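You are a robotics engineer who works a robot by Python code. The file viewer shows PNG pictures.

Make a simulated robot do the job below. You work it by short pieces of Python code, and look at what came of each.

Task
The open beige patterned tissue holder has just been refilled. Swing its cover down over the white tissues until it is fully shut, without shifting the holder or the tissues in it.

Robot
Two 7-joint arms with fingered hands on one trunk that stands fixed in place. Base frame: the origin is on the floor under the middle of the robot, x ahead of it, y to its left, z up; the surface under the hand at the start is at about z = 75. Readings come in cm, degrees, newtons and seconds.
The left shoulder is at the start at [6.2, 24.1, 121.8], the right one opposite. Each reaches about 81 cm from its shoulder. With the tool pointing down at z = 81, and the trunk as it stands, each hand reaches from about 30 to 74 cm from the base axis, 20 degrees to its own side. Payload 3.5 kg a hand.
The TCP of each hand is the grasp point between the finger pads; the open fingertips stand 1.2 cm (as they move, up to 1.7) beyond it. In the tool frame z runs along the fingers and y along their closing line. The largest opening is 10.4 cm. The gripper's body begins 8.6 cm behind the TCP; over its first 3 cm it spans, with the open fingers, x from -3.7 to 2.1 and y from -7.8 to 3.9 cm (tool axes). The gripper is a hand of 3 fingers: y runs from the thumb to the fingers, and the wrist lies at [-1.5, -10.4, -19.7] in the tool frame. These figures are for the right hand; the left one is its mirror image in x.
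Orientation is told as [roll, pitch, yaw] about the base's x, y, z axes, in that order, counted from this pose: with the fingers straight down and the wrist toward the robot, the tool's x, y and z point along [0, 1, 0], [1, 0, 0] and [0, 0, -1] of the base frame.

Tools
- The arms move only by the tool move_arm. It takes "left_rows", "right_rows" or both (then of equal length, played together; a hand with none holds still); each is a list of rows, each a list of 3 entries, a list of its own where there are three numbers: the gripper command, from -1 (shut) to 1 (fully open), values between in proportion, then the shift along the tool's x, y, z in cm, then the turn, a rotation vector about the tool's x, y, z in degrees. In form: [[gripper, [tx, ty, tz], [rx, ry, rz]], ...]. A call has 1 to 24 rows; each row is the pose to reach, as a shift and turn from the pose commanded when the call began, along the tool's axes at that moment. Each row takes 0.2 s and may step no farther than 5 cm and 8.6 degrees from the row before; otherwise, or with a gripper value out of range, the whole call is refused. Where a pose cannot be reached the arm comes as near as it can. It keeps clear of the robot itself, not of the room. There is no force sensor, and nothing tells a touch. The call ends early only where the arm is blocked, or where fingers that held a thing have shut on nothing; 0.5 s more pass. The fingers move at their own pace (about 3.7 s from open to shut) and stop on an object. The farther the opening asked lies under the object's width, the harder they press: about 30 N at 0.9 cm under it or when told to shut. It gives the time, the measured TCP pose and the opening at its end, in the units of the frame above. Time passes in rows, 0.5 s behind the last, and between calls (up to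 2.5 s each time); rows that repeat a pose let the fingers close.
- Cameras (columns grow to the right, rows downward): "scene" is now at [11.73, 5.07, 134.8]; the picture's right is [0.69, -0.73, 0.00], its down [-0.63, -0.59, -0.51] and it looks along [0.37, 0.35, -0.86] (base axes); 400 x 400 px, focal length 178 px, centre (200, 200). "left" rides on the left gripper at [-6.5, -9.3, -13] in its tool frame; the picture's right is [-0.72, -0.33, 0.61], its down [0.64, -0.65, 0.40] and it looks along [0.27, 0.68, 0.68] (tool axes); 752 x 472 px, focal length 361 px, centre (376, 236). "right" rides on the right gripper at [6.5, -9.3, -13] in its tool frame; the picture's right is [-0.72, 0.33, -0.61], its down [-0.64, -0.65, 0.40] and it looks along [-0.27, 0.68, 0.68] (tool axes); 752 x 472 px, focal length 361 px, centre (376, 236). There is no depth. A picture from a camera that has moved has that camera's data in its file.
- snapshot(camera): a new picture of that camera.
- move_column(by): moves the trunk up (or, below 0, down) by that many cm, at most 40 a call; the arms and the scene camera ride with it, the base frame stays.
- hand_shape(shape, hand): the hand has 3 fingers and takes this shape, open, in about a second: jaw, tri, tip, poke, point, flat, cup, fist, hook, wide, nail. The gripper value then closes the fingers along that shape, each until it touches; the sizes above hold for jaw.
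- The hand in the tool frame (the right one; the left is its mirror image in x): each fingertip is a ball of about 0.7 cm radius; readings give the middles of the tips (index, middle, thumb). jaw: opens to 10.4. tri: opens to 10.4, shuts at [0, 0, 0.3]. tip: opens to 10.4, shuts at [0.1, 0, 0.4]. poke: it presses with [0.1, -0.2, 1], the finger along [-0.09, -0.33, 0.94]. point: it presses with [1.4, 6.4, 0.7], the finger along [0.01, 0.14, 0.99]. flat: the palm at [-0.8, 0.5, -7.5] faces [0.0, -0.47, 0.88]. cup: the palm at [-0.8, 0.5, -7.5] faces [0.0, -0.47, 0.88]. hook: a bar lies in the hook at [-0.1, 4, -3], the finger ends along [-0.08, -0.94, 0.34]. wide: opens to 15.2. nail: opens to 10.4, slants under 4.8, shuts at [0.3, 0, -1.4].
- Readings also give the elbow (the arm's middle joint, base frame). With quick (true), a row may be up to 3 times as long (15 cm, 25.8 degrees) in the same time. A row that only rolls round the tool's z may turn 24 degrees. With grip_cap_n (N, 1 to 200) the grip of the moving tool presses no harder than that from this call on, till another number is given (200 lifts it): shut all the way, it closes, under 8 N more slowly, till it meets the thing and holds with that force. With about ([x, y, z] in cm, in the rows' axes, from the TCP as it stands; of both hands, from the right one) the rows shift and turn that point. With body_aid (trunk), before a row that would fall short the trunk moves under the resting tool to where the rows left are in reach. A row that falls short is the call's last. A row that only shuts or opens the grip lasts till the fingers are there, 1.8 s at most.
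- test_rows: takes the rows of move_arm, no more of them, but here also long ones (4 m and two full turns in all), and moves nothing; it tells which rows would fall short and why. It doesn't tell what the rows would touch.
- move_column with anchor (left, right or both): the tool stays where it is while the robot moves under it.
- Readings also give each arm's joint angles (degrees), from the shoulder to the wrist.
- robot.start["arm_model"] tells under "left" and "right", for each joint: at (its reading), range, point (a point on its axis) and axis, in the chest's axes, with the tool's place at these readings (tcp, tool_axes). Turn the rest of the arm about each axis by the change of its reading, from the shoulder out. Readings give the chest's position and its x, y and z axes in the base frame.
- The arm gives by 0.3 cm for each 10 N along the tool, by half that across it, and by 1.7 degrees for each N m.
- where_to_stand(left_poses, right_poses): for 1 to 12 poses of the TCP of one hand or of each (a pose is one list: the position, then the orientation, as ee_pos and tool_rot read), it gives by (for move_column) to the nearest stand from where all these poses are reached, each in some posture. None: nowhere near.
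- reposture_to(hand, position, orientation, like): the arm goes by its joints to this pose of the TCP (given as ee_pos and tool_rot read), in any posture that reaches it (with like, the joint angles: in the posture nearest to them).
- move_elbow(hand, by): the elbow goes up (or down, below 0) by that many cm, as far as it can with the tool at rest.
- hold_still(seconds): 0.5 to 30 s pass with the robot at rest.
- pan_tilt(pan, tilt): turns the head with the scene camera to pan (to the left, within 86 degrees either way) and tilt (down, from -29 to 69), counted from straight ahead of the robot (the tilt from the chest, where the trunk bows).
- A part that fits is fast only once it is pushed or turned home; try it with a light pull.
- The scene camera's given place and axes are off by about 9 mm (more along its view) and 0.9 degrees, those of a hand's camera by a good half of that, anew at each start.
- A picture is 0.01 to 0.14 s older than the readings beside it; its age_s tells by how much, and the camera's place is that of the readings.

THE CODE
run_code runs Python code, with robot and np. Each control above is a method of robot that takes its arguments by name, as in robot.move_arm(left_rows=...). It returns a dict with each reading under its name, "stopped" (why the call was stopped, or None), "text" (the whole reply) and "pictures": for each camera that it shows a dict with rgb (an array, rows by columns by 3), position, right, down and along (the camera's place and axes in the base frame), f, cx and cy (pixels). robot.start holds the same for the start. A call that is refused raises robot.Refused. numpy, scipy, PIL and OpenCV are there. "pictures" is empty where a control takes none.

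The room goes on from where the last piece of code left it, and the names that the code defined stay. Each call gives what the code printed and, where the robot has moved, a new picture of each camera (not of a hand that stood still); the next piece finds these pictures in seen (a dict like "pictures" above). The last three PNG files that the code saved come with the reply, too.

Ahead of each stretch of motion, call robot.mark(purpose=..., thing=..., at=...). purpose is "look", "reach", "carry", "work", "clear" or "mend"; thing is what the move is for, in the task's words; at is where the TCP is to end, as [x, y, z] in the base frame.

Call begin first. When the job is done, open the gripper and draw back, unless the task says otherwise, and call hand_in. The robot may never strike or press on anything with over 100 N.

Request:
begin()

```text
The code runs in /workdir/runs/start0.
clock: 0.0
left_ee_pos: [37.84, 41.1, 116.13]
left_tool_rot: [-0.1, -0.1, 0.1]
left_width: 10.35
left_shape: jaw
left_fingertips: [[-0.58, 5.84, 0.3], [1.0, 5.85, 0.43], [0.03, -5.86, 0.21]]
left_joint angles: [10.1, 79.7, 35.7, 126.0, 84.1, -96.4, 29.9]
left_elbow: [8.58, 54.09, 118.28]
right_ee_pos: [46.51, 8.08, 108.15]
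right_tool_rot: [0.0, -0.1, 0.1]
right_width: 10.36
right_shape: jaw
right_fingertips: [[0.59, 5.84, 0.25], [-1.12, 5.96, 0.43], [-0.07, -5.95, 0.19]]
right_joint angles: [82.9, -5.1, -65.2, 95.6, 36.5, -113.7, 76.6]
right_elbow: [35.2, -18.55, 115.91]
trunk travel left (down, up): [-31.5, 43.9]
chest position: [4.24, 0.11, 122.11]
chest axes: [[0.9933, 0.0004, -0.1158], [-0.0004, 1.0, 0.0], [0.1158, 0.0, 0.9933]]
head pan, tilt: [43.4, 59.5]
at 0 s; pictures: scene, right, left
```

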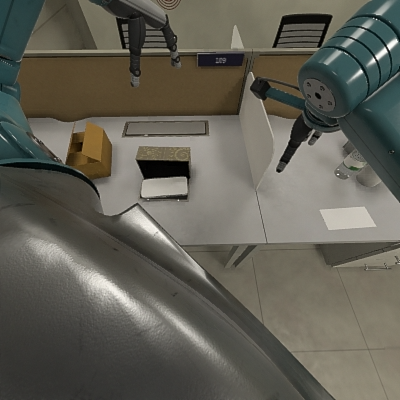

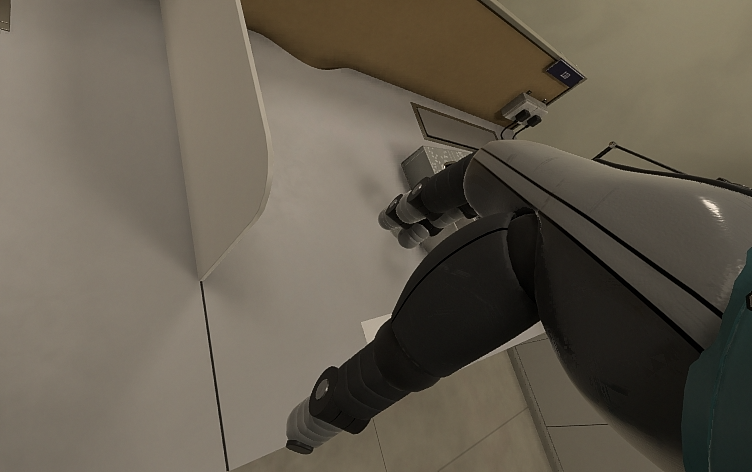

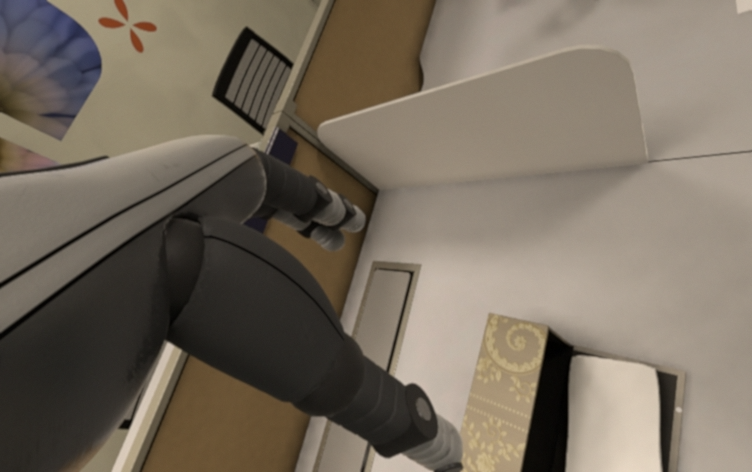

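```python
from PIL import Image
import json
st=robot.start
print(st.keys())
P=st['pictures']
for k,v in P.items():
    print(k,{a:(b if a!='rgb' else b.shape) for a,b in v.items()})
Image.fromarray(P['scene']['rgb']).crop((110,120,230,220)).resize((1200,1000),Image.BICUBIC).save('a.png')
Image.fromarray(P['left']['rgb']).crop((440,280,752,472)).resize((1248,768),Image.BICUBIC).save('b.png')
Image.fromarray(P['scene']['rgb']).resize((1200,1200),Image.BICUBIC).save('c.png')
print(st['arm_model'])
```

```text
dict_keys(['stopped', 'text', 'clock', 'left_ee_pos', 'left_tool_rot', 'left_width', 'left_shape', 'left_fingertips', 'left_joint angles', 'left_elbow', 'right_ee_pos', 'right_tool_rot', 'right_width', 'right_shape', 'right_fingertips', 'right_joint angles', 'right_elbow', 'trunk travel left (down, up)', 'chest position', 'chest axes', 'head pan, tilt', 'pictures', 'arm_model'])
scene {'position': array([ 11.73,   5.07, 134.8 ]), 'right': array([ 0.6869, -0.7267,  0.    ]), 'down': array([-0.6262, -0.5919, -0.5075]), 'along': array([ 0.3688,  0.3486, -0.8616]), 'f': 178.5, 'cx': 200.0, 'cy': 200.0, 'age_s': 0.03, 'rgb': (400, 400, 3)}
right {'position': array([ 37.3 ,  14.55, 121.  ]), 'right': array([ 0.3281, -0.7205,  0.6109]), 'down': array([-0.6526, -0.6405, -0.4049]), 'along': array([ 0.683 , -0.2658, -0.6803]), 'f': 360.8, 'cx': 376.0, 'cy': 236.0, 'age_s': 0.019, 'rgb': (472, 752, 3)}
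left {'position': array([ 28.47,  34.76, 129.3 ]), 'right': array([-0.3254, -0.7193, -0.6139]), 'down': array([-0.6527,  0.6406, -0.4045]), 'along': array([ 0.6841,  0.269 , -0.6779]), 'f': 360.8, 'cx': 376.0, 'cy': 236.0, 'age_s': 0.028, 'rgb': (472, 752, 3)}
{'left': {'at': [10.14, 79.72, 35.66, 126.04, 84.05, -96.42, 29.88], 'range': [[-66.0, 170.0], [-23.0, 147.0], [-147.0, 147.0], [2.0, 144.0], [-164.0, 164.0], [-115.0, 115.0], [-172.0, 172.0]], 'point': [[2.0, 17.35, 0.0], [2.0, 24.05, 0.0], [2.28, 32.95, -1.59], [4.96, 54.03, -3.26], [11.08, 52.08, 3.54], [21.43, 42.71, 16.33], [25.22, 42.72, 12.35]], 'axis': [[0.0, -1.0, 0.0], [0.9844, 0.0, 0.176], [-0.0314, -0.9839, 0.1757], [0.7147, -0.145, -0.6843], [-0.5466, 0.4947, -0.6756], [-0.3601, -0.8673, -0.3437], [-0.6902, -0.0002, 0.7236]], 'slides': [False, False, False, False, False, False, False], 'tcp': [34.08, 41.21, -2.05], 'tool_axes': [[-0.0005, 1.0, -0.0001], [0.9933, 0.0005, 0.1157], [0.1157, -0.0001, -0.9933]]}, 'right': {'at': [82.86, -5.12, -65.18, 95.56, 36.5, -113.65, 76.62], 'range': [[-66.0, 170.0], [-23.0, 147.0], [-147.0, 147.0], [2.0, 144.0], [-164.0, 164.0], [-115.0, 115.0], [-172.0, 172.0]], 'point': [[2.0, -17.35, 0.0], [2.0, -24.05, 0.0], [10.94, -23.24, -1.12], [31.73, -18.76, -2.51], [33.44, -10.31, 1.14], [31.1, 6.55, 9.41], [34.89, 6.56, 5.43]], 'axis': [[0.0, -1.0, 0.0], [-0.1243, 0.0, -0.9922], [0.9883, 0.0893, -0.1238], [0.1501, -0.4181, 0.8959], [-0.1238, 0.8911, 0.4366], [0.7041, -0.2311, 0.6714], [0.6902, 0.0002, -0.7237]], 'slides': [False, False, False, False, False, False, False], 'tcp': [43.75, 8.07, -8.98], 'tool_axes': [[-0.0003, 1.0, 0.0], [0.9933, 0.0003, 0.1157], [0.1157, 0.0, -0.9933]]}}
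at 0 s; pictures: a.png, b.png, c.png
```

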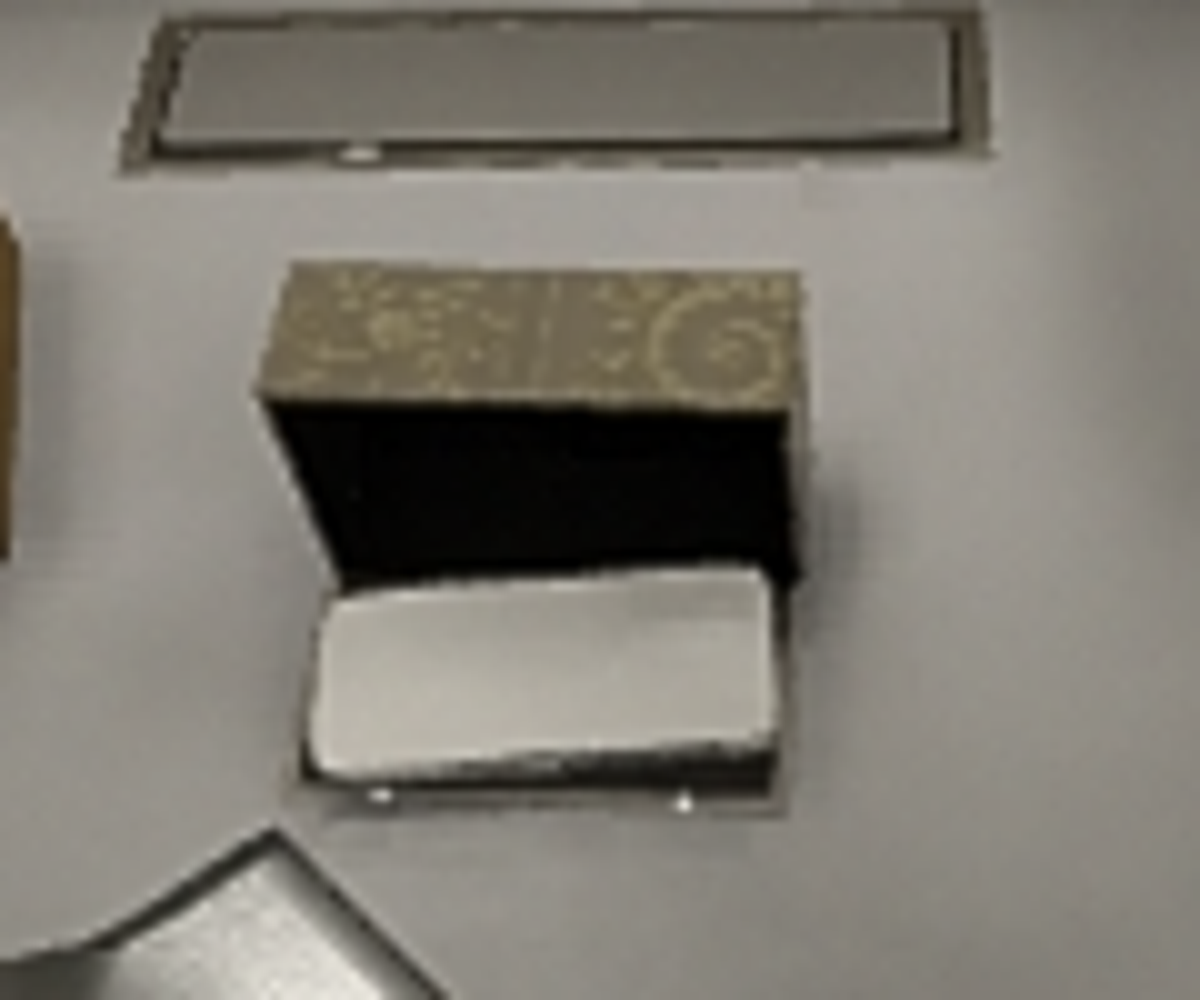

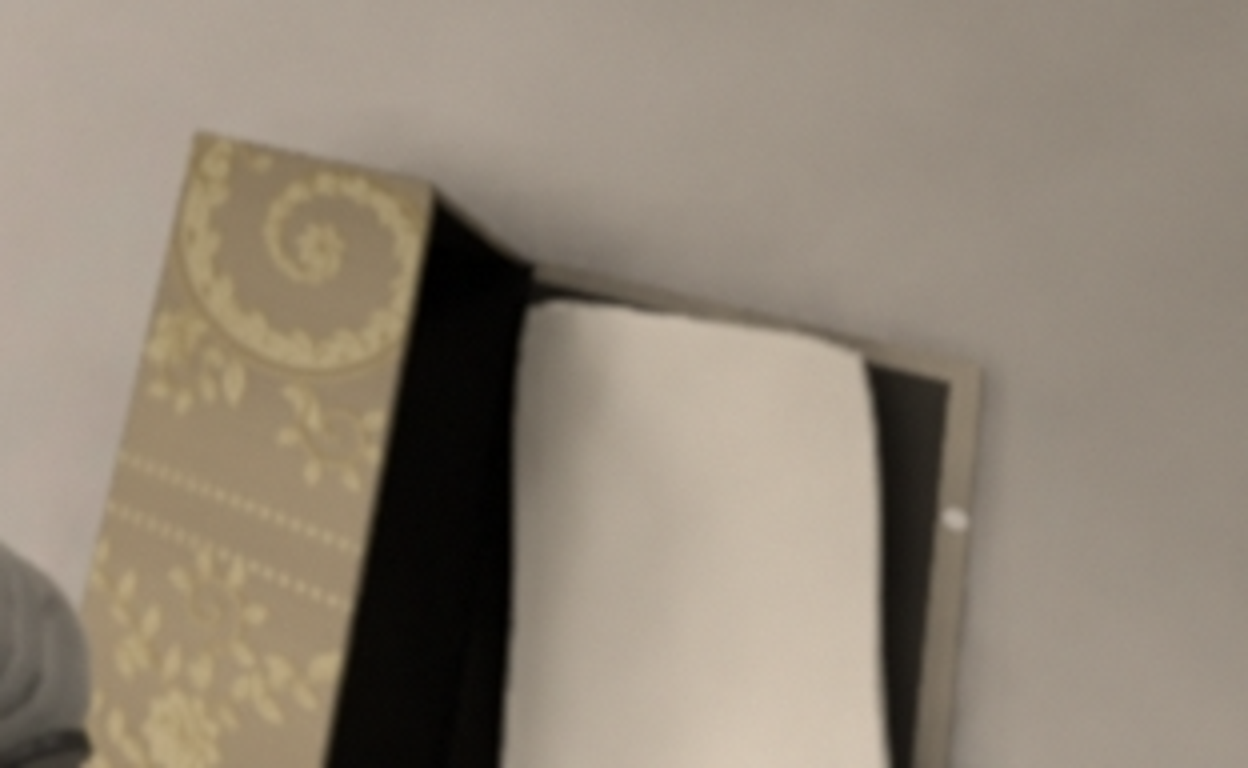

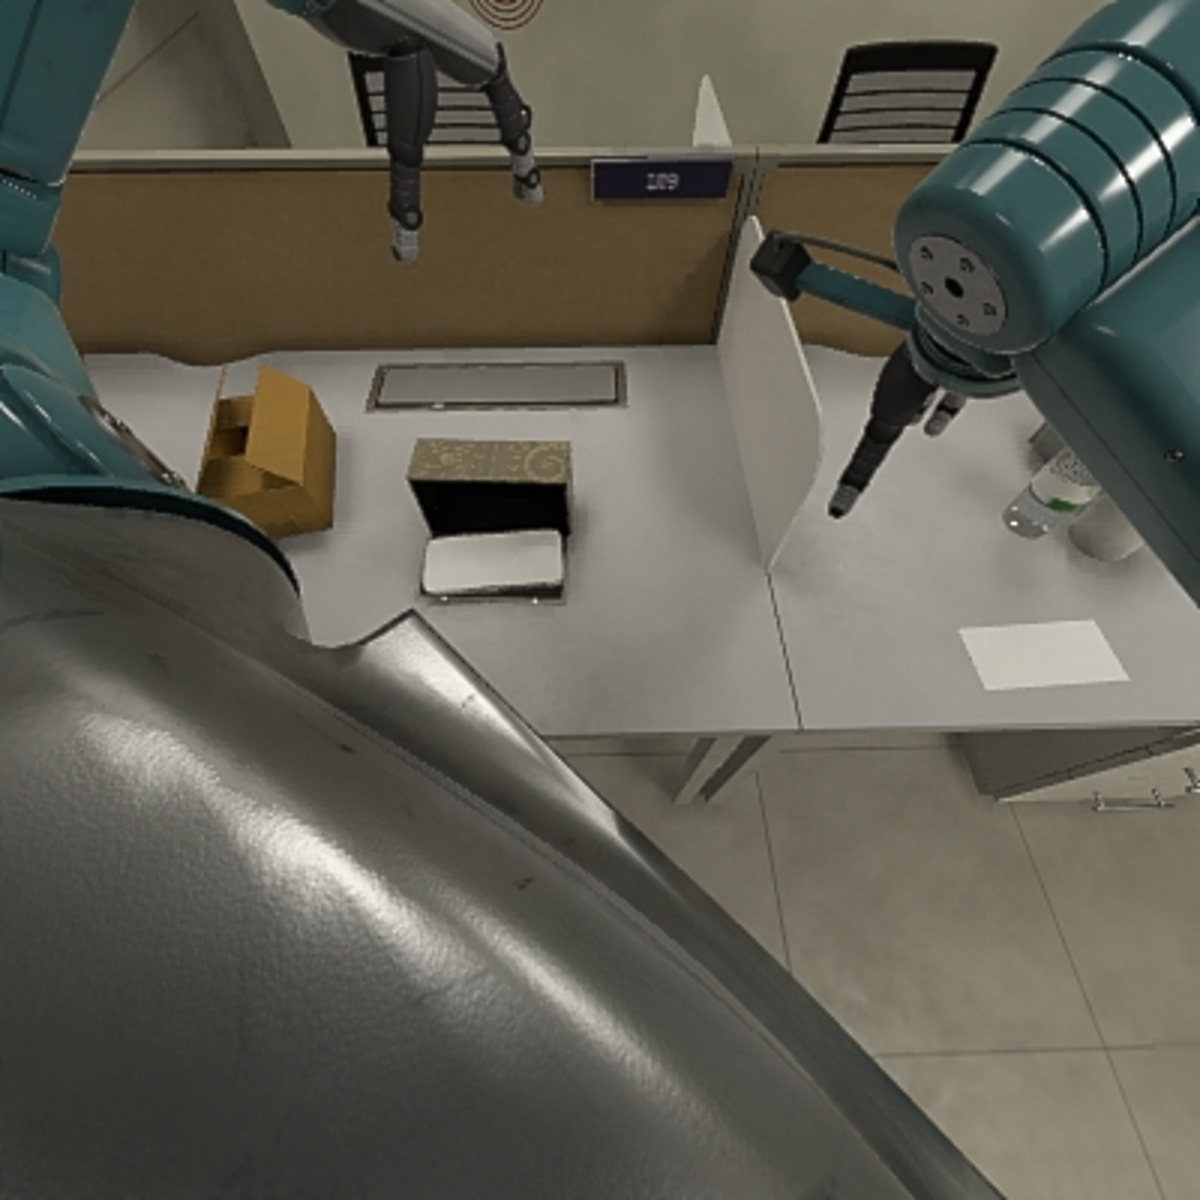

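```python
def ray(c,u,v):
    d=np.array(c['along'])+np.array(c['right'])*(u-c['cx'])/c['f']+np.array(c['down'])*(v-c['cy'])/c['f']
    return np.array(c['position'],float),d/np.linalg.norm(d)
def tri(*obs):
    A=np.zeros((3,3));b=np.zeros(3);rs=[]
    for c,u,v in obs:
        o,d=ray(c,u,v);M=np.eye(3)-np.outer(d,d);A+=M;b+=M@o;rs.append((o,M))
    p=np.linalg.solve(A,b)
    return p.round(2),[round(float(np.linalg.norm(M@(p-o))),2) for o,M in rs]
def onz(c,u,v,z):
    o,d=ray(c,u,v);return (o+d*(z-o[2])/d[2]).round(2)
def proj(c,p):
    q=np.array(p)-c['position'];z=q@c['along']
    return np.array([c['cx']+c['f']*(q@c['right'])/z,c['cy']+c['f']*(q@c['down'])/z])
S,L,Rr=P['scene'],P['left'],P['right']
print('cover back right',tri((S,190.3,147.1),(L,489.2,312.8)))
print('cover front right',tri((S,190.3,160.8),(L,548.8,326.2)))
print('hinge right',tri((S,189.7,178.8),(L,573.8,345.5)))
print('base front right',tri((S,188.7,201.5),(L,685.5,371.5)))
print('magnet',tri((S,178.5,200.1),(L,678.7,409.8)))
print('divider foot',tri((S,256.3,190.3),(L,648,161),(Rr,201,281)))
print('hatch fr',tri((S,209.3,135.6),(L,421,264)))
print('hatch br',tri((S,208.3,120.4),(L,373,261)))
Image.fromarray(Rr['rgb']).crop((360,90,520,270)).resize((1120,1260),Image.BICUBIC).save('a.png')
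```

```text
cover back right (array([47.38, 42.96, 86.87]), [0.73, 0.73])
cover front right (array([42.53, 38.35, 86.44]), [0.54, 0.54])
hinge right (array([41.9, 38.3, 76.6]), [0.87, 0.87])
base front right (array([33.95, 30.94, 76.69]), [0.79, 0.79])
magnet (array([31.53, 34.08, 76.9 ]), [0.66, 0.66])
divider foot (array([55.99, 15.07, 76.99]), [1.22, 0.85, 0.44])
hatch fr (array([67.24, 50.31, 76.39]), [0.96, 0.96])
hatch br (array([76.34, 59.2 , 75.67]), [0.94, 0.94])
at 0 s; pictures: a.png
```

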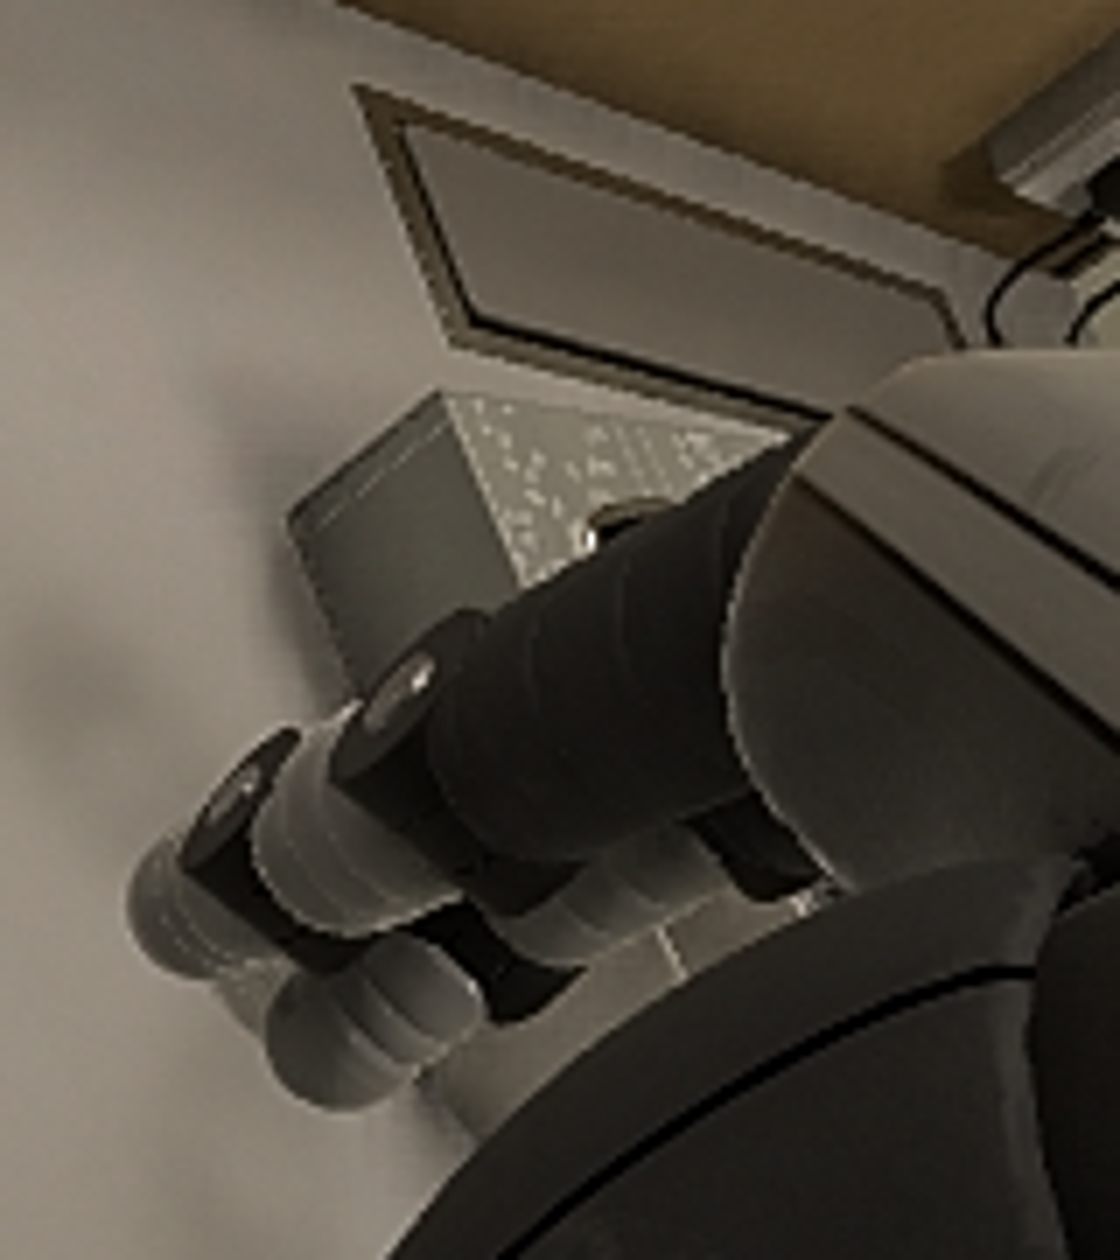

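```python
from PIL import ImageDraw
def tiles(items,name,r=16,s=10,cols=4,gain=1.0):
    n=len(items);rows=(n+cols-1)//cols
    W=2*r*s
    im=Image.new('RGB',(cols*W,rows*W))
    for i,(c,u,v) in enumerate(items):
        u0,v0=int(round(u))-r,int(round(v))-r
        t=Image.fromarray(np.clip(c['rgb']*gain,0,255).astype('uint8')).crop((u0,v0,u0+2*r,v0+2*r)).resize((W,W),Image.BICUBIC)
        d=ImageDraw.Draw(t);x,y=(u-u0)*s,(v-v0)*s
        d.line((x-25,y,x-6,y),fill='red');d.line((x+6,y,x+25,y),fill='red');d.line((x,y-25,x,y-6),fill='red');d.line((x,y+6,x,y+25),fill='red')
        d.text((3,3),f'{i}: {u:.1f},{v:.1f}',fill='cyan')
        im.paste(t,((i%cols)*W,(i//cols)*W))
    im.save(name)
tiles([(S,190.3,147.1),(S,190.3,160.8),(S,188.7,201.5),(S,256.3,190.3),(S,209.3,135.6),(S,208.3,120.4),(S,126,121.3),(S,267,242.7),(S,238.7,114.7),(S,319.7,210),(S,251,72),(S,139.3,146.3)],'a.png')
tiles([(L,489.2,312.8),(L,548.8,326.2),(L,685.5,371.5),(L,648,161),(L,421,264),(L,373,261),(L,379,190),(L,737,12),(L,319,128),(L,573.8,345.5)],'b.png')
tiles([(Rr,423,146),(Rr,400.7,164.3),(Rr,424.3,139.4),(Rr,410.6,102),(Rr,495,131.4),(Rr,201,281),(Rr,227,470),(Rr,361,321)],'c.png')
```

```text
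at 0 s; pictures: a.png, b.png, c.png
```

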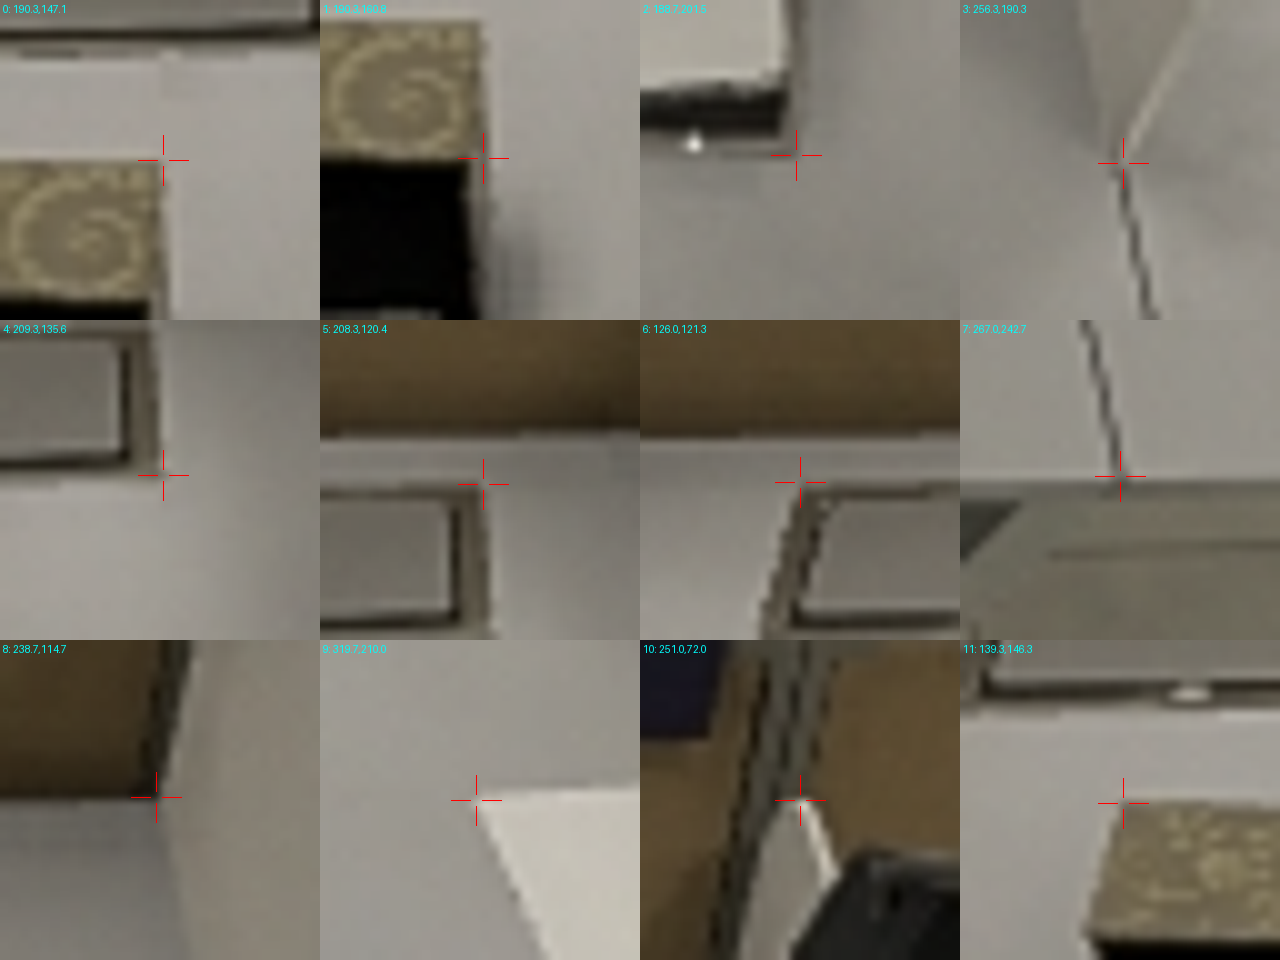

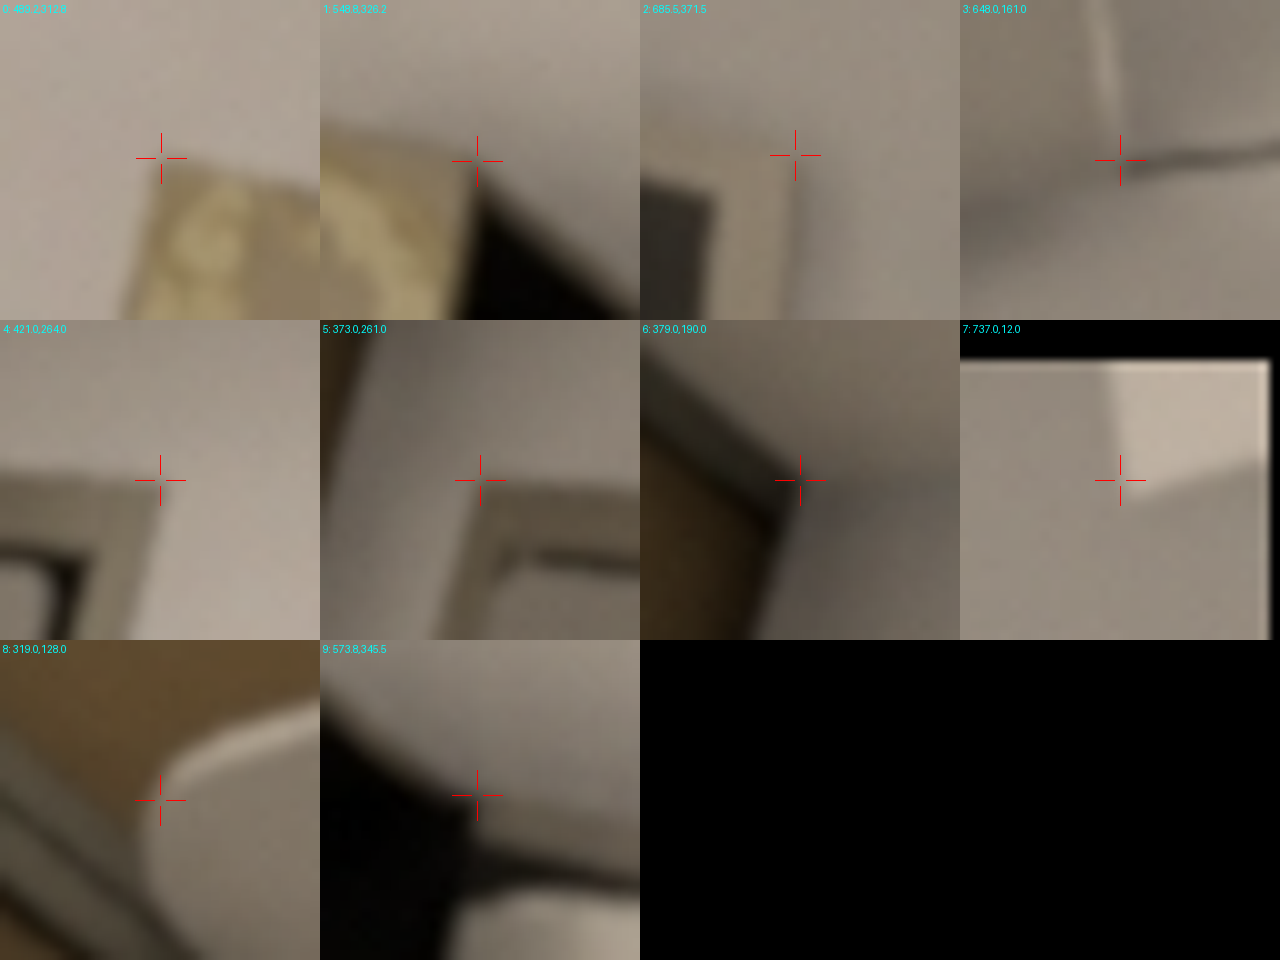

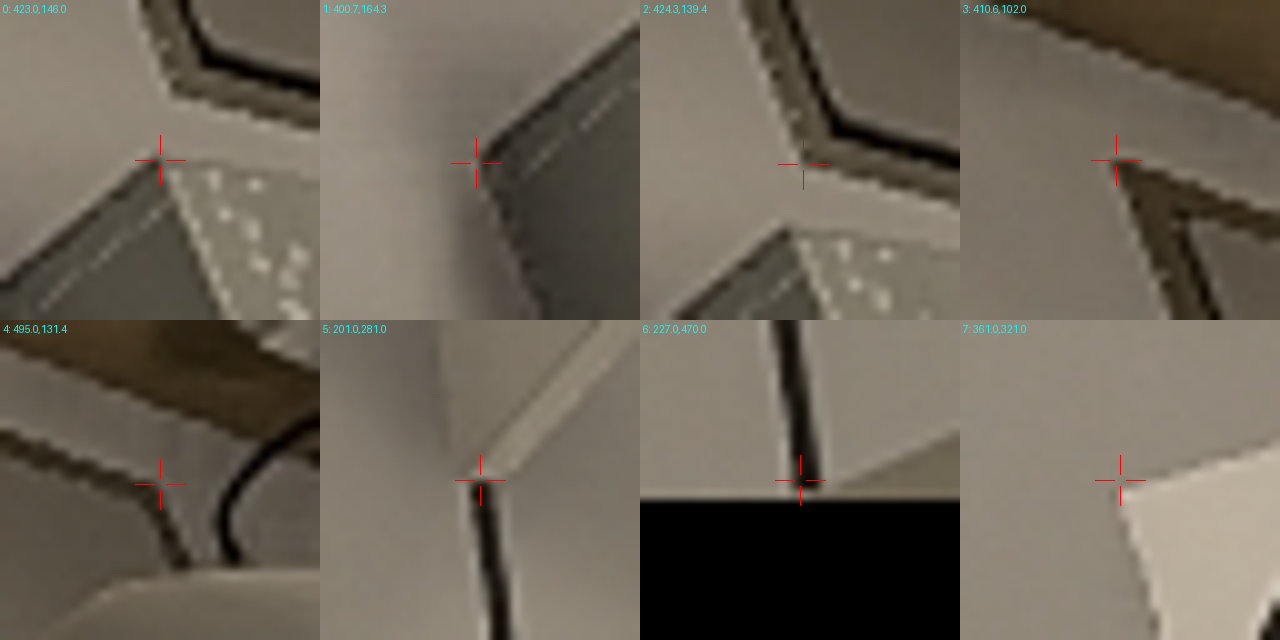

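```python
from scipy.optimize import least_squares
from scipy.spatial.transform import Rotation as Ro
def adj(c,x):
    # x: 3 shift + 3 rot in camera's own axes
    M=np.stack([c['right'],c['down'],c['along']],1)
    M2=M@Ro.from_rotvec(np.radians(x[3:])).as_matrix()
    d=dict(c);d['position']=c['position']+M@x[:3];d['right'],d['down'],d['along']=M2.T
    return d
land={ # all on desk
 'foot':{'S':(256.0,190.3),'L':(648.3,161.5),'R':(201,281)},
 'hfr':{'S':(209.3,135.5),'L':(422,263.7),'R':(424.3,139.4)},
 'hbr':{'S':(208.3,120.4),'L':(373,260.8),'R':(410.2,101.7)},
 'hbl':{'S':(126,121.5),'R':(494.3,131.5)},
 'seam':{'S':(267,243.2),'R':(227.7,471.8)},
 'corner':{'S':(238.9,114.7),'L':(379.5,190)},
 'paper':{'S':(319.7,209.7),'L':(737.3,14.5)},
}
def boxpt(b,s,t,h):
    # s along hinge from right end to left, t from the hinge to the back, h absolute
    a=np.radians(b[2]);n=np.array([np.cos(a),np.sin(a),0]);e=np.array([-np.sin(a),np.cos(a),0])
    return np.array([b[0],b[1],h])+s*e+t*n
def covpt(b,s,r,w,th):
    # r from the hinge to the front along cover, w up from cover rim; th opening angle
    t=np.radians(th)
    return boxpt(b,s,-r*np.cos(t)+w*np.sin(t),b[3]+r*np.sin(t)+w*np.cos(t))
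def res(x,show=False):
    C={'S':adj(S,x[0:6]),'L':adj(L,x[6:12]),'R':adj(Rr,x[12:18])}
    r=list(x[0:6]/[.5,.5,.8,.55,.55,.55])+list(x[6:12]/[.3,.3,.45,.3,.3,.3])+list(x[12:18]/[.3,.3,.45,.3,.3,.3])
    zt=x[18];b=x[19:28];Ln,D,H,th,Db=b[4:9]
    r.append((zt-75)/0.7)
    for i,(k,o) in enumerate(land.items()):
        p=np.r_[x[28+2*i:30+2*i],zt+(0.15 if k[0]=='h' else 0)]
        for cn,uv in o.items():
            e=proj(C[cn],p)-uv;r+=list(e/0.6)
            if show:print(k,cn,e.round(1))
    ob=[(covpt(b,0,D,H,th),{'S':(190.2,147.1),'L':(489.2,312.8),'R':(423,145.7)}),
        (covpt(b,0,D,0,th),{'S':(190.1,160.8),'L':(548.8,326.2)}),
        (covpt(b,0,0,H,th),{'R':(400.7,164.3)}),
        (covpt(b,Ln,D,H,th),{'S':(139.3,146.3)}),
        (covpt(b,Ln,D,0,th),{'S':(135.3,159.4)}),
        (covpt(b,0,0,0,th),{'L':(573.8,345.3)}),
        (boxpt(b,0,-Db,b[3]),{'S':(188.7,201.3),'L':(685.5,371.5)}),
        (boxpt(b,Ln,-Db,b[3]),{'S':(138.5,200.3)})]
    for j,(p,o) in enumerate(ob):
        for cn,uv in o.items():
            e=proj(C[cn],p)-uv;r+=list(e/0.7)
            if show:print(j,cn,p.round(1),e.round(1))
    return np.array(r)
x0=np.r_[np.zeros(18),75.5,41.9,38.3,43,76,20,11,6.7,90,11]
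for k,o in land.items(): x0=np.r_[x0,onz(S,*o['S'],75.5)[:2]]
sol=least_squares(res,x0);X=sol.x
res(X,True);print(X[:18].round(2).reshape(3,6),X[18:28].round(2),sol.cost)
print(np.sqrt(np.diag(np.linalg.inv(sol.jac.T@sol.jac)))[18:28].round(2))
```

```text
foot S [-14.8  13.8]
foot L [ 3.8 20.7]
foot R [12.9 16.5]
hfr S [-9.4 -4. ]
hfr L [ -4.4 -20.2]
hfr R [-8.7 -6.9]
hbr S [-21.1   1.9]
hbr L [19.8  3.6]
hbr R [12.7 -1.9]
hbl S [ 68.6 -14.4]
hbl R [ -9.4 -25.3]
seam S [ 22.9 -18.7]
seam R [-5.1 -3.7]
corner S [-14.2  -6.3]
corner L [ 4.6 -6.3]
paper S [-17.6   5.4]
paper L [-1.8 -6.5]
0 S [160.4  53.1  27.5] [-18.7  11.5]
0 L [160.4  53.1  27.5] [-40.9  -1.7]
0 R [160.4  53.1  27.5] [-19.9  18. ]
1 S [ 40.   31.  106.4] [-2.6  8.2]
1 L [ 40.   31.  106.4] [-3.4 -0.8]
2 R [159.5  52.9  26.2] [-0.7  1.4]
3 S [159.   60.4  27.5] [24.1 11.2]
4 S [ 38.7  38.3 106.4] [3.2 3.7]
5 L [ 39.2  30.8 105. ] [ 3.2 -6.9]
6 S [ 34.5  30.  105. ] [-1.6 -1.1]
6 L [ 34.5  30.  105. ] [-0.4  3.4]
7 S [ 33.2  37.3 105. ] [-6.4 -4.9]
[[-14.69 -11.86  20.52   9.77  31.51  22.74]
 [  8.89   1.57   1.96  25.12 -12.02  17.02]
 [  5.05  -2.26   0.27  16.09 -14.72 -25.98]] [ 91.8   39.17  30.84  10.39 105.03   7.44   1.58 145.57 122.8    4.72] 35013.528137116664
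[0.49 0.53 0.24 0.25 0.61 0.21 0.07 5.18 0.21 0.17]
at 0 s; pictures: none, as the robot has not moved
```

```python
land={ 
 'foot':{'S':(256.0,190.3),'L':(648.3,161.5),'R':(201,281)},
 'hfr':{'S':(209.3,135.5),'L':(422,263.7)},
 'hbr':{'S':(208.3,120.4),'L':(373,260.8)},
 'seam':{'S':(267,243.2),'R':(227.7,471.8)},
 'corner':{'S':(238.9,114.7),'L':(379.5,190)},
 'paper':{'S':(319.7,209.7),'L':(737.3,14.5),'R':(360.5,322.2)},
}
def res(x,show=False):
    C={'S':adj(S,x[0:6]),'L':adj(L,x[6:12]),'R':adj(Rr,x[12:18])}
    r=list(x[0:6]/[.5,.5,.8,.55,.55,.55])+list(x[6:12]/[.3,.3,.45,.3,.3,.3])+list(x[12:18]/[.3,.3,.45,.3,.3,.3])
    zt=x[18];b=x[19:28];Ln,D,H,th,Db=b[4:9]
    r.append((zt-75)/0.7)
    for i,(k,o) in enumerate(land.items()):
        p=np.r_[x[28+2*i:30+2*i],zt+(0.15 if k[0]=='h' else 0)]
        for cn,uv in o.items():
            e=proj(C[cn],p)-uv;r+=list(e/0.6)
            if show:print(k,cn,e.round(1))
    ob=[(covpt(b,0,D,H,th),{'S':(190.2,147.1),'L':(489.2,312.8)}),
        (covpt(b,0,D,0,th),{'S':(190.1,160.8),'L':(548.8,326.2)}),
        (covpt(b,Ln,D,H,th),{'S':(139.3,146.3)}),
        (covpt(b,Ln,D,0,th),{'S':(135.3,159.4)}),
        (covpt(b,0,0,0,th),{'L':(573.8,345.3)}),
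        (boxpt(b,0,-Db,b[3]),{'S':(188.7,201.3),'L':(685.5,371.5)}),
        (boxpt(b,Ln,-Db,b[3]),{'S':(138.5,200.3)})]
    for j,(p,o) in enumerate(ob):
        for cn,uv in o.items():
            e=proj(C[cn],p)-uv;r+=list(e/0.7)
            if show:print(j,cn,p.round(1),e.round(1))
    return np.array(r)
x0=np.r_[np.zeros(18),75.5,41.9,38.3,43,76,20,11,6.7,90,11]
for k,o in land.items(): x0=np.r_[x0,onz(S,*o['S'],75.5)[:2]]
sol=least_squares(res,x0);X=sol.x
res(X,True);print(X[:18].round(2).reshape(3,6),X[18:28].round(2),sol.cost)
print(np.sqrt(np.diag(np.linalg.inv(sol.jac.T@sol.jac)))[18:28].round(2))
```

```text
foot S [0.3 0.6]
foot L [-0.1  0.2]
foot R [ 0.1 -0. ]
hfr S [0.2 0.2]
hfr L [-0.1  0. ]
hbr S [-0.3 -0.4]
hbr L [ 0.2 -0.1]
seam S [ 0.7 -0.5]
seam R [-0.2  0.1]
corner S [ 0.2 -0. ]
corner L [0.  0.1]
paper S [-0.3 -0. ]
paper L [0.1 0.1]
paper R [ 0.2 -0.2]
0 S [48.1 43.2 86.1] [0.  0.2]
0 L [48.1 43.2 86.1] [-0.1  0.4]
1 S [42.9 38.5 86.1] [-0.8 -0.1]
1 L [42.9 38.5 86.1] [ 0.2 -0.4]
2 S [34.7 57.9 86.1] [ 0.  -0.2]
3 S [29.6 53.2 86.1] [ 0.3 -0. ]
4 L [42.8 38.4 75.2] [ 0.  -0.2]
5 S [34.6 31.  75.2] [0.2 0.3]
5 L [34.6 31.  75.2] [-0.1  0. ]
6 S [21.3 45.7 75.2] [-0.4  0. ]
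[[ 0.55  0.01 -0.96  0.08  0.55 -0.4 ]
 [ 0.15  0.27  0.56 -0.27  0.07  0.34]
 [ 0.08 -0.11 -0.4   0.07  0.12  0.03]] [75.24 42.83 38.44 42.15 75.17 19.85 10.97  7.   90.33 11.08] 9.329758706621021
[0.57 0.37 0.31 0.41 0.73 0.33 0.38 0.16 0.78 0.18]
at 0 s; pictures: none, as the robot has not moved
```

```python
B=X[19:28].copy();B[3]=75.5
R0=np.array([[0,1,0],[1,0,0],[0,0,-1.]]).T
def rpy2R(r): return Ro.from_euler('xyz',r,degrees=True).as_matrix()@R0
def R2rpy(R): return Ro.from_matrix(R@R0.T).as_euler('xyz',degrees=True)
def axes(b):
    a=np.radians(b[2]);return np.array([np.cos(a),np.sin(a),0]),np.array([-np.sin(a),np.cos(a),0]),np.array([0,0,1.])
def Rtilt(b,phi,lean=0):
    n,e,z=axes(b);p=np.radians(phi)
    return np.stack([e,n*np.cos(p)+z*np.sin(p),n*np.sin(p)-z*np.cos(p)],1)@Ro.from_euler('y',lean,degrees=True).as_matrix()
cmd=[np.array(st['left_ee_pos'],float),rpy2R(st['left_tool_rot'])]
def mkrows(poses,base=None):
    p0,Rb=base or cmd
    return [[float(g),(Rb.T@(p-p0)).round(3).tolist(),np.degrees(Ro.from_matrix(Rb.T@R).as_rotvec()).round(3).tolist()] for g,p,R in poses]
g=-0.37
ft=np.array([0.2,2.35,0.9])
def pose_f(b,th,r,w,phi,s=None,lean=0):
    R=Rtilt(b,phi,lean);return covpt(b,b[4]/2 if s is None else s,r,w,th)-R@ft,R
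path=[pose_f(B,90,20,10,-28),pose_f(B,90,9.3,9,-35),pose_f(B,90,9.3,7.7,-35),pose_f(B,70,9.3,7.7,-15),pose_f(B,50,9.3,7.7,5),pose_f(B,25,8.5,7.9,17),pose_f(B,0,7.7,7.7,30)]
for p,R in path: print(p.round(1),R2rpy(R).round(1))
t=robot.test_rows(left_rows=mkrows([(g,p,R) for p,R in path]));print(t['text'])
# camera in tool frame
Rs=rpy2R(st['left_tool_rot']);camT={k:Rs.T@L[k] for k in('right','down','along')};camT['position']=Rs.T@(L['position']-st['left_ee_pos'])
def camat(p,R):
    d={k:R@camT[k] for k in camT};d['position']=d['position']+p;d.update(f=L['f'],cx=376,cy=236);return d
for p,R in path[:2]:
    c=camat(p,R)
    print([proj(c,q).round() for q in [covpt(B,0,11,7,90),covpt(B,0,11,0,90),covpt(B,19.85,11,7,90),covpt(B,19.85,11,0,90),covpt(B,0,0,0,90),covpt(B,0,11,0,0)]])
Sa=adj(S,X[:6]);La=adj(L,X[6:12])
print('cardboard',onz(Sa,110.5,176,75.2),onz(Sa,112,145,75.2))
print('tissue',tri((Sa,187.5,193.5),(La,656,368)),tri((Sa,186.8,176.5),(La,572,355)))
```

```text
[42.5 51.3 97.4] [ 0.  28.  42.2]
[41.9 50.7 86.9] [-0.  35.  42.2]
[41.  49.9 86.9] [-0.  35.  42.2]
[37.8 47.  88.4] [ 0.  15.  42.2]
[34.4 44.  88.3] [-0.  -5.  42.2]
[31.2 41.  86.4] [  0.  -17.   42.2]
[28.8 38.8 82.8] [  0.  -30.   42.2]
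every row is in reach
left fingertips at the last pose, as now bent (base frame): [[32.9, 42.0, 85.4], [31.8, 43.4, 85.4], [24.9, 35.6, 79.7]]
[array([563., 215.]), array([646., 300.]), array([354., 375.]), array([406., 456.]), array([609., 286.]), array([713., 396.])]
[array([571., 174.]), array([705., 311.]), array([263., 420.]), array([339., 534.]), array([614., 271.]), array([746., 412.])]
cardboard [20.45 63.86 75.2 ] [31.21 79.58 75.2 ]
tissue (array([35.96, 33.03, 77.34]), [0.04, 0.04]) (array([41.52, 39.18, 77.33]), [0.1, 0.1])
at 0 s; pictures: scene
```

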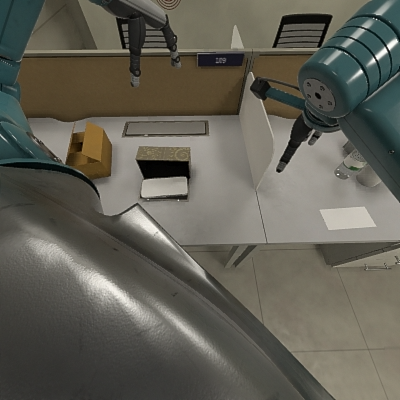

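```python
from scipy.spatial.transform import Slerp
def interp(a,b,n,g,ease=True):
    sl=Slerp([0,1],Ro.from_matrix([a[1],b[1]]));out=[]
    for i in range(1,n+1):
        u=i/n
        if ease:u=0.5-0.5*np.cos(np.pi*u)
        out.append((g,a[0]+(b[0]-a[0])*u,sl(u).as_matrix()))
    return out
def go(poses,**k):
    global cmd,last
    last=robot.move_arm(left_rows=mkrows(poses),**k)
    cmd=[poses[-1][1].copy(),poses[-1][2].copy()]
    print('stopped',last['stopped'],'cmd',cmd[0].round(2),R2rpy(cmd[1]).round(1))
    for k in('left_ee_pos','left_tool_rot','left_width','left_fingertips','left_joint angles','left_elbow','chest position'):print(k,last.get(k))
    return last
robot.mark(purpose='reach',thing='cover of the tissue holder',at=path[0][0].round(1).tolist())
r1=go(interp(cmd,path[0],12,g))
```

```text
stopped None cmd [42.49 51.25 97.4 ] [ 0.  28.  42.2]
left_ee_pos [42.43, 51.43, 97.37]
left_tool_rot [0.3, 28.0, 42.2]
left_width 3.35
left_fingertips [[-0.52, 2.35, 0.36], [1.14, 2.31, 0.38], [-0.06, -2.38, 0.34]]
left_joint angles [-30.7, 110.0, 16.7, 89.3, 99.6, -62.9, 50.5]
left_elbow [15.06, 51.88, 129.02]
chest position [4.25, 0.1, 122.1]
at 3 s; pictures: scene, left
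```

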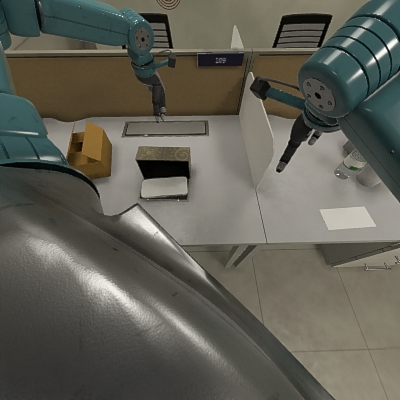

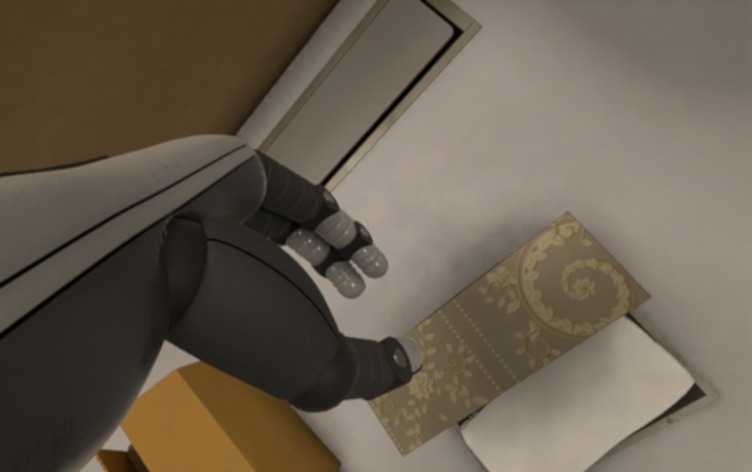

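```python
L1=seen['left'];S1=seen['scene']
print({k:v for k,v in L1.items() if k!='rgb'})
def tips(r):
    R=rpy2R(r['left_tool_rot']);return np.array(r['left_ee_pos'])+np.array(r['left_fingertips'])@R.T
L1a=adj(L1,X[6:12])
tp=[proj(L1a,q) for q in tips(r1)];print(tp,[proj(L1,q) for q in tips(r1)])
tiles([(L1,568,210.5),(L1,651.5,296),(L1,404,457),(L1,719,396),(L1,481,26),(L1,669,421),(L1,*tp[0]),(L1,*tp[1]),(L1,*tp[2]),(L1,458,423)],'a.png',r=20,s=8,gain=1.5)
Image.fromarray(np.clip(L1['rgb']*1.5,0,255).astype('uint8')).crop((270,170,752,472)).resize((1446,906),Image.BICUBIC).save('b.png')
tiles([(S1,*proj(adj(S1,X[:6]),q)) for q in tips(r1)]+[(S,*proj(Sa,q)) for q in tips(st)],'c.png',cols=3)
```

```text
{'position': array([ 45.13,  44.91, 113.3 ]), 'right': array([ 0.0533, -0.9183, -0.3922]), 'down': array([-0.9982, -0.0373, -0.0484]), 'along': array([ 0.0298,  0.3942, -0.9185]), 'f': 360.8, 'cx': 376.0, 'cy': 236.0, 'age_s': 0.051}
[array([371.71556119, 258.5470798 ]), array([349.39573443, 279.28193036]), array([399.87835155, 343.56819809])] [array([374.96893155, 264.7849687 ]), array([353.10474333, 284.6996554 ]), array([402.26389075, 347.97815161])]
at 3 s; pictures: a.png, b.png, c.png
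```

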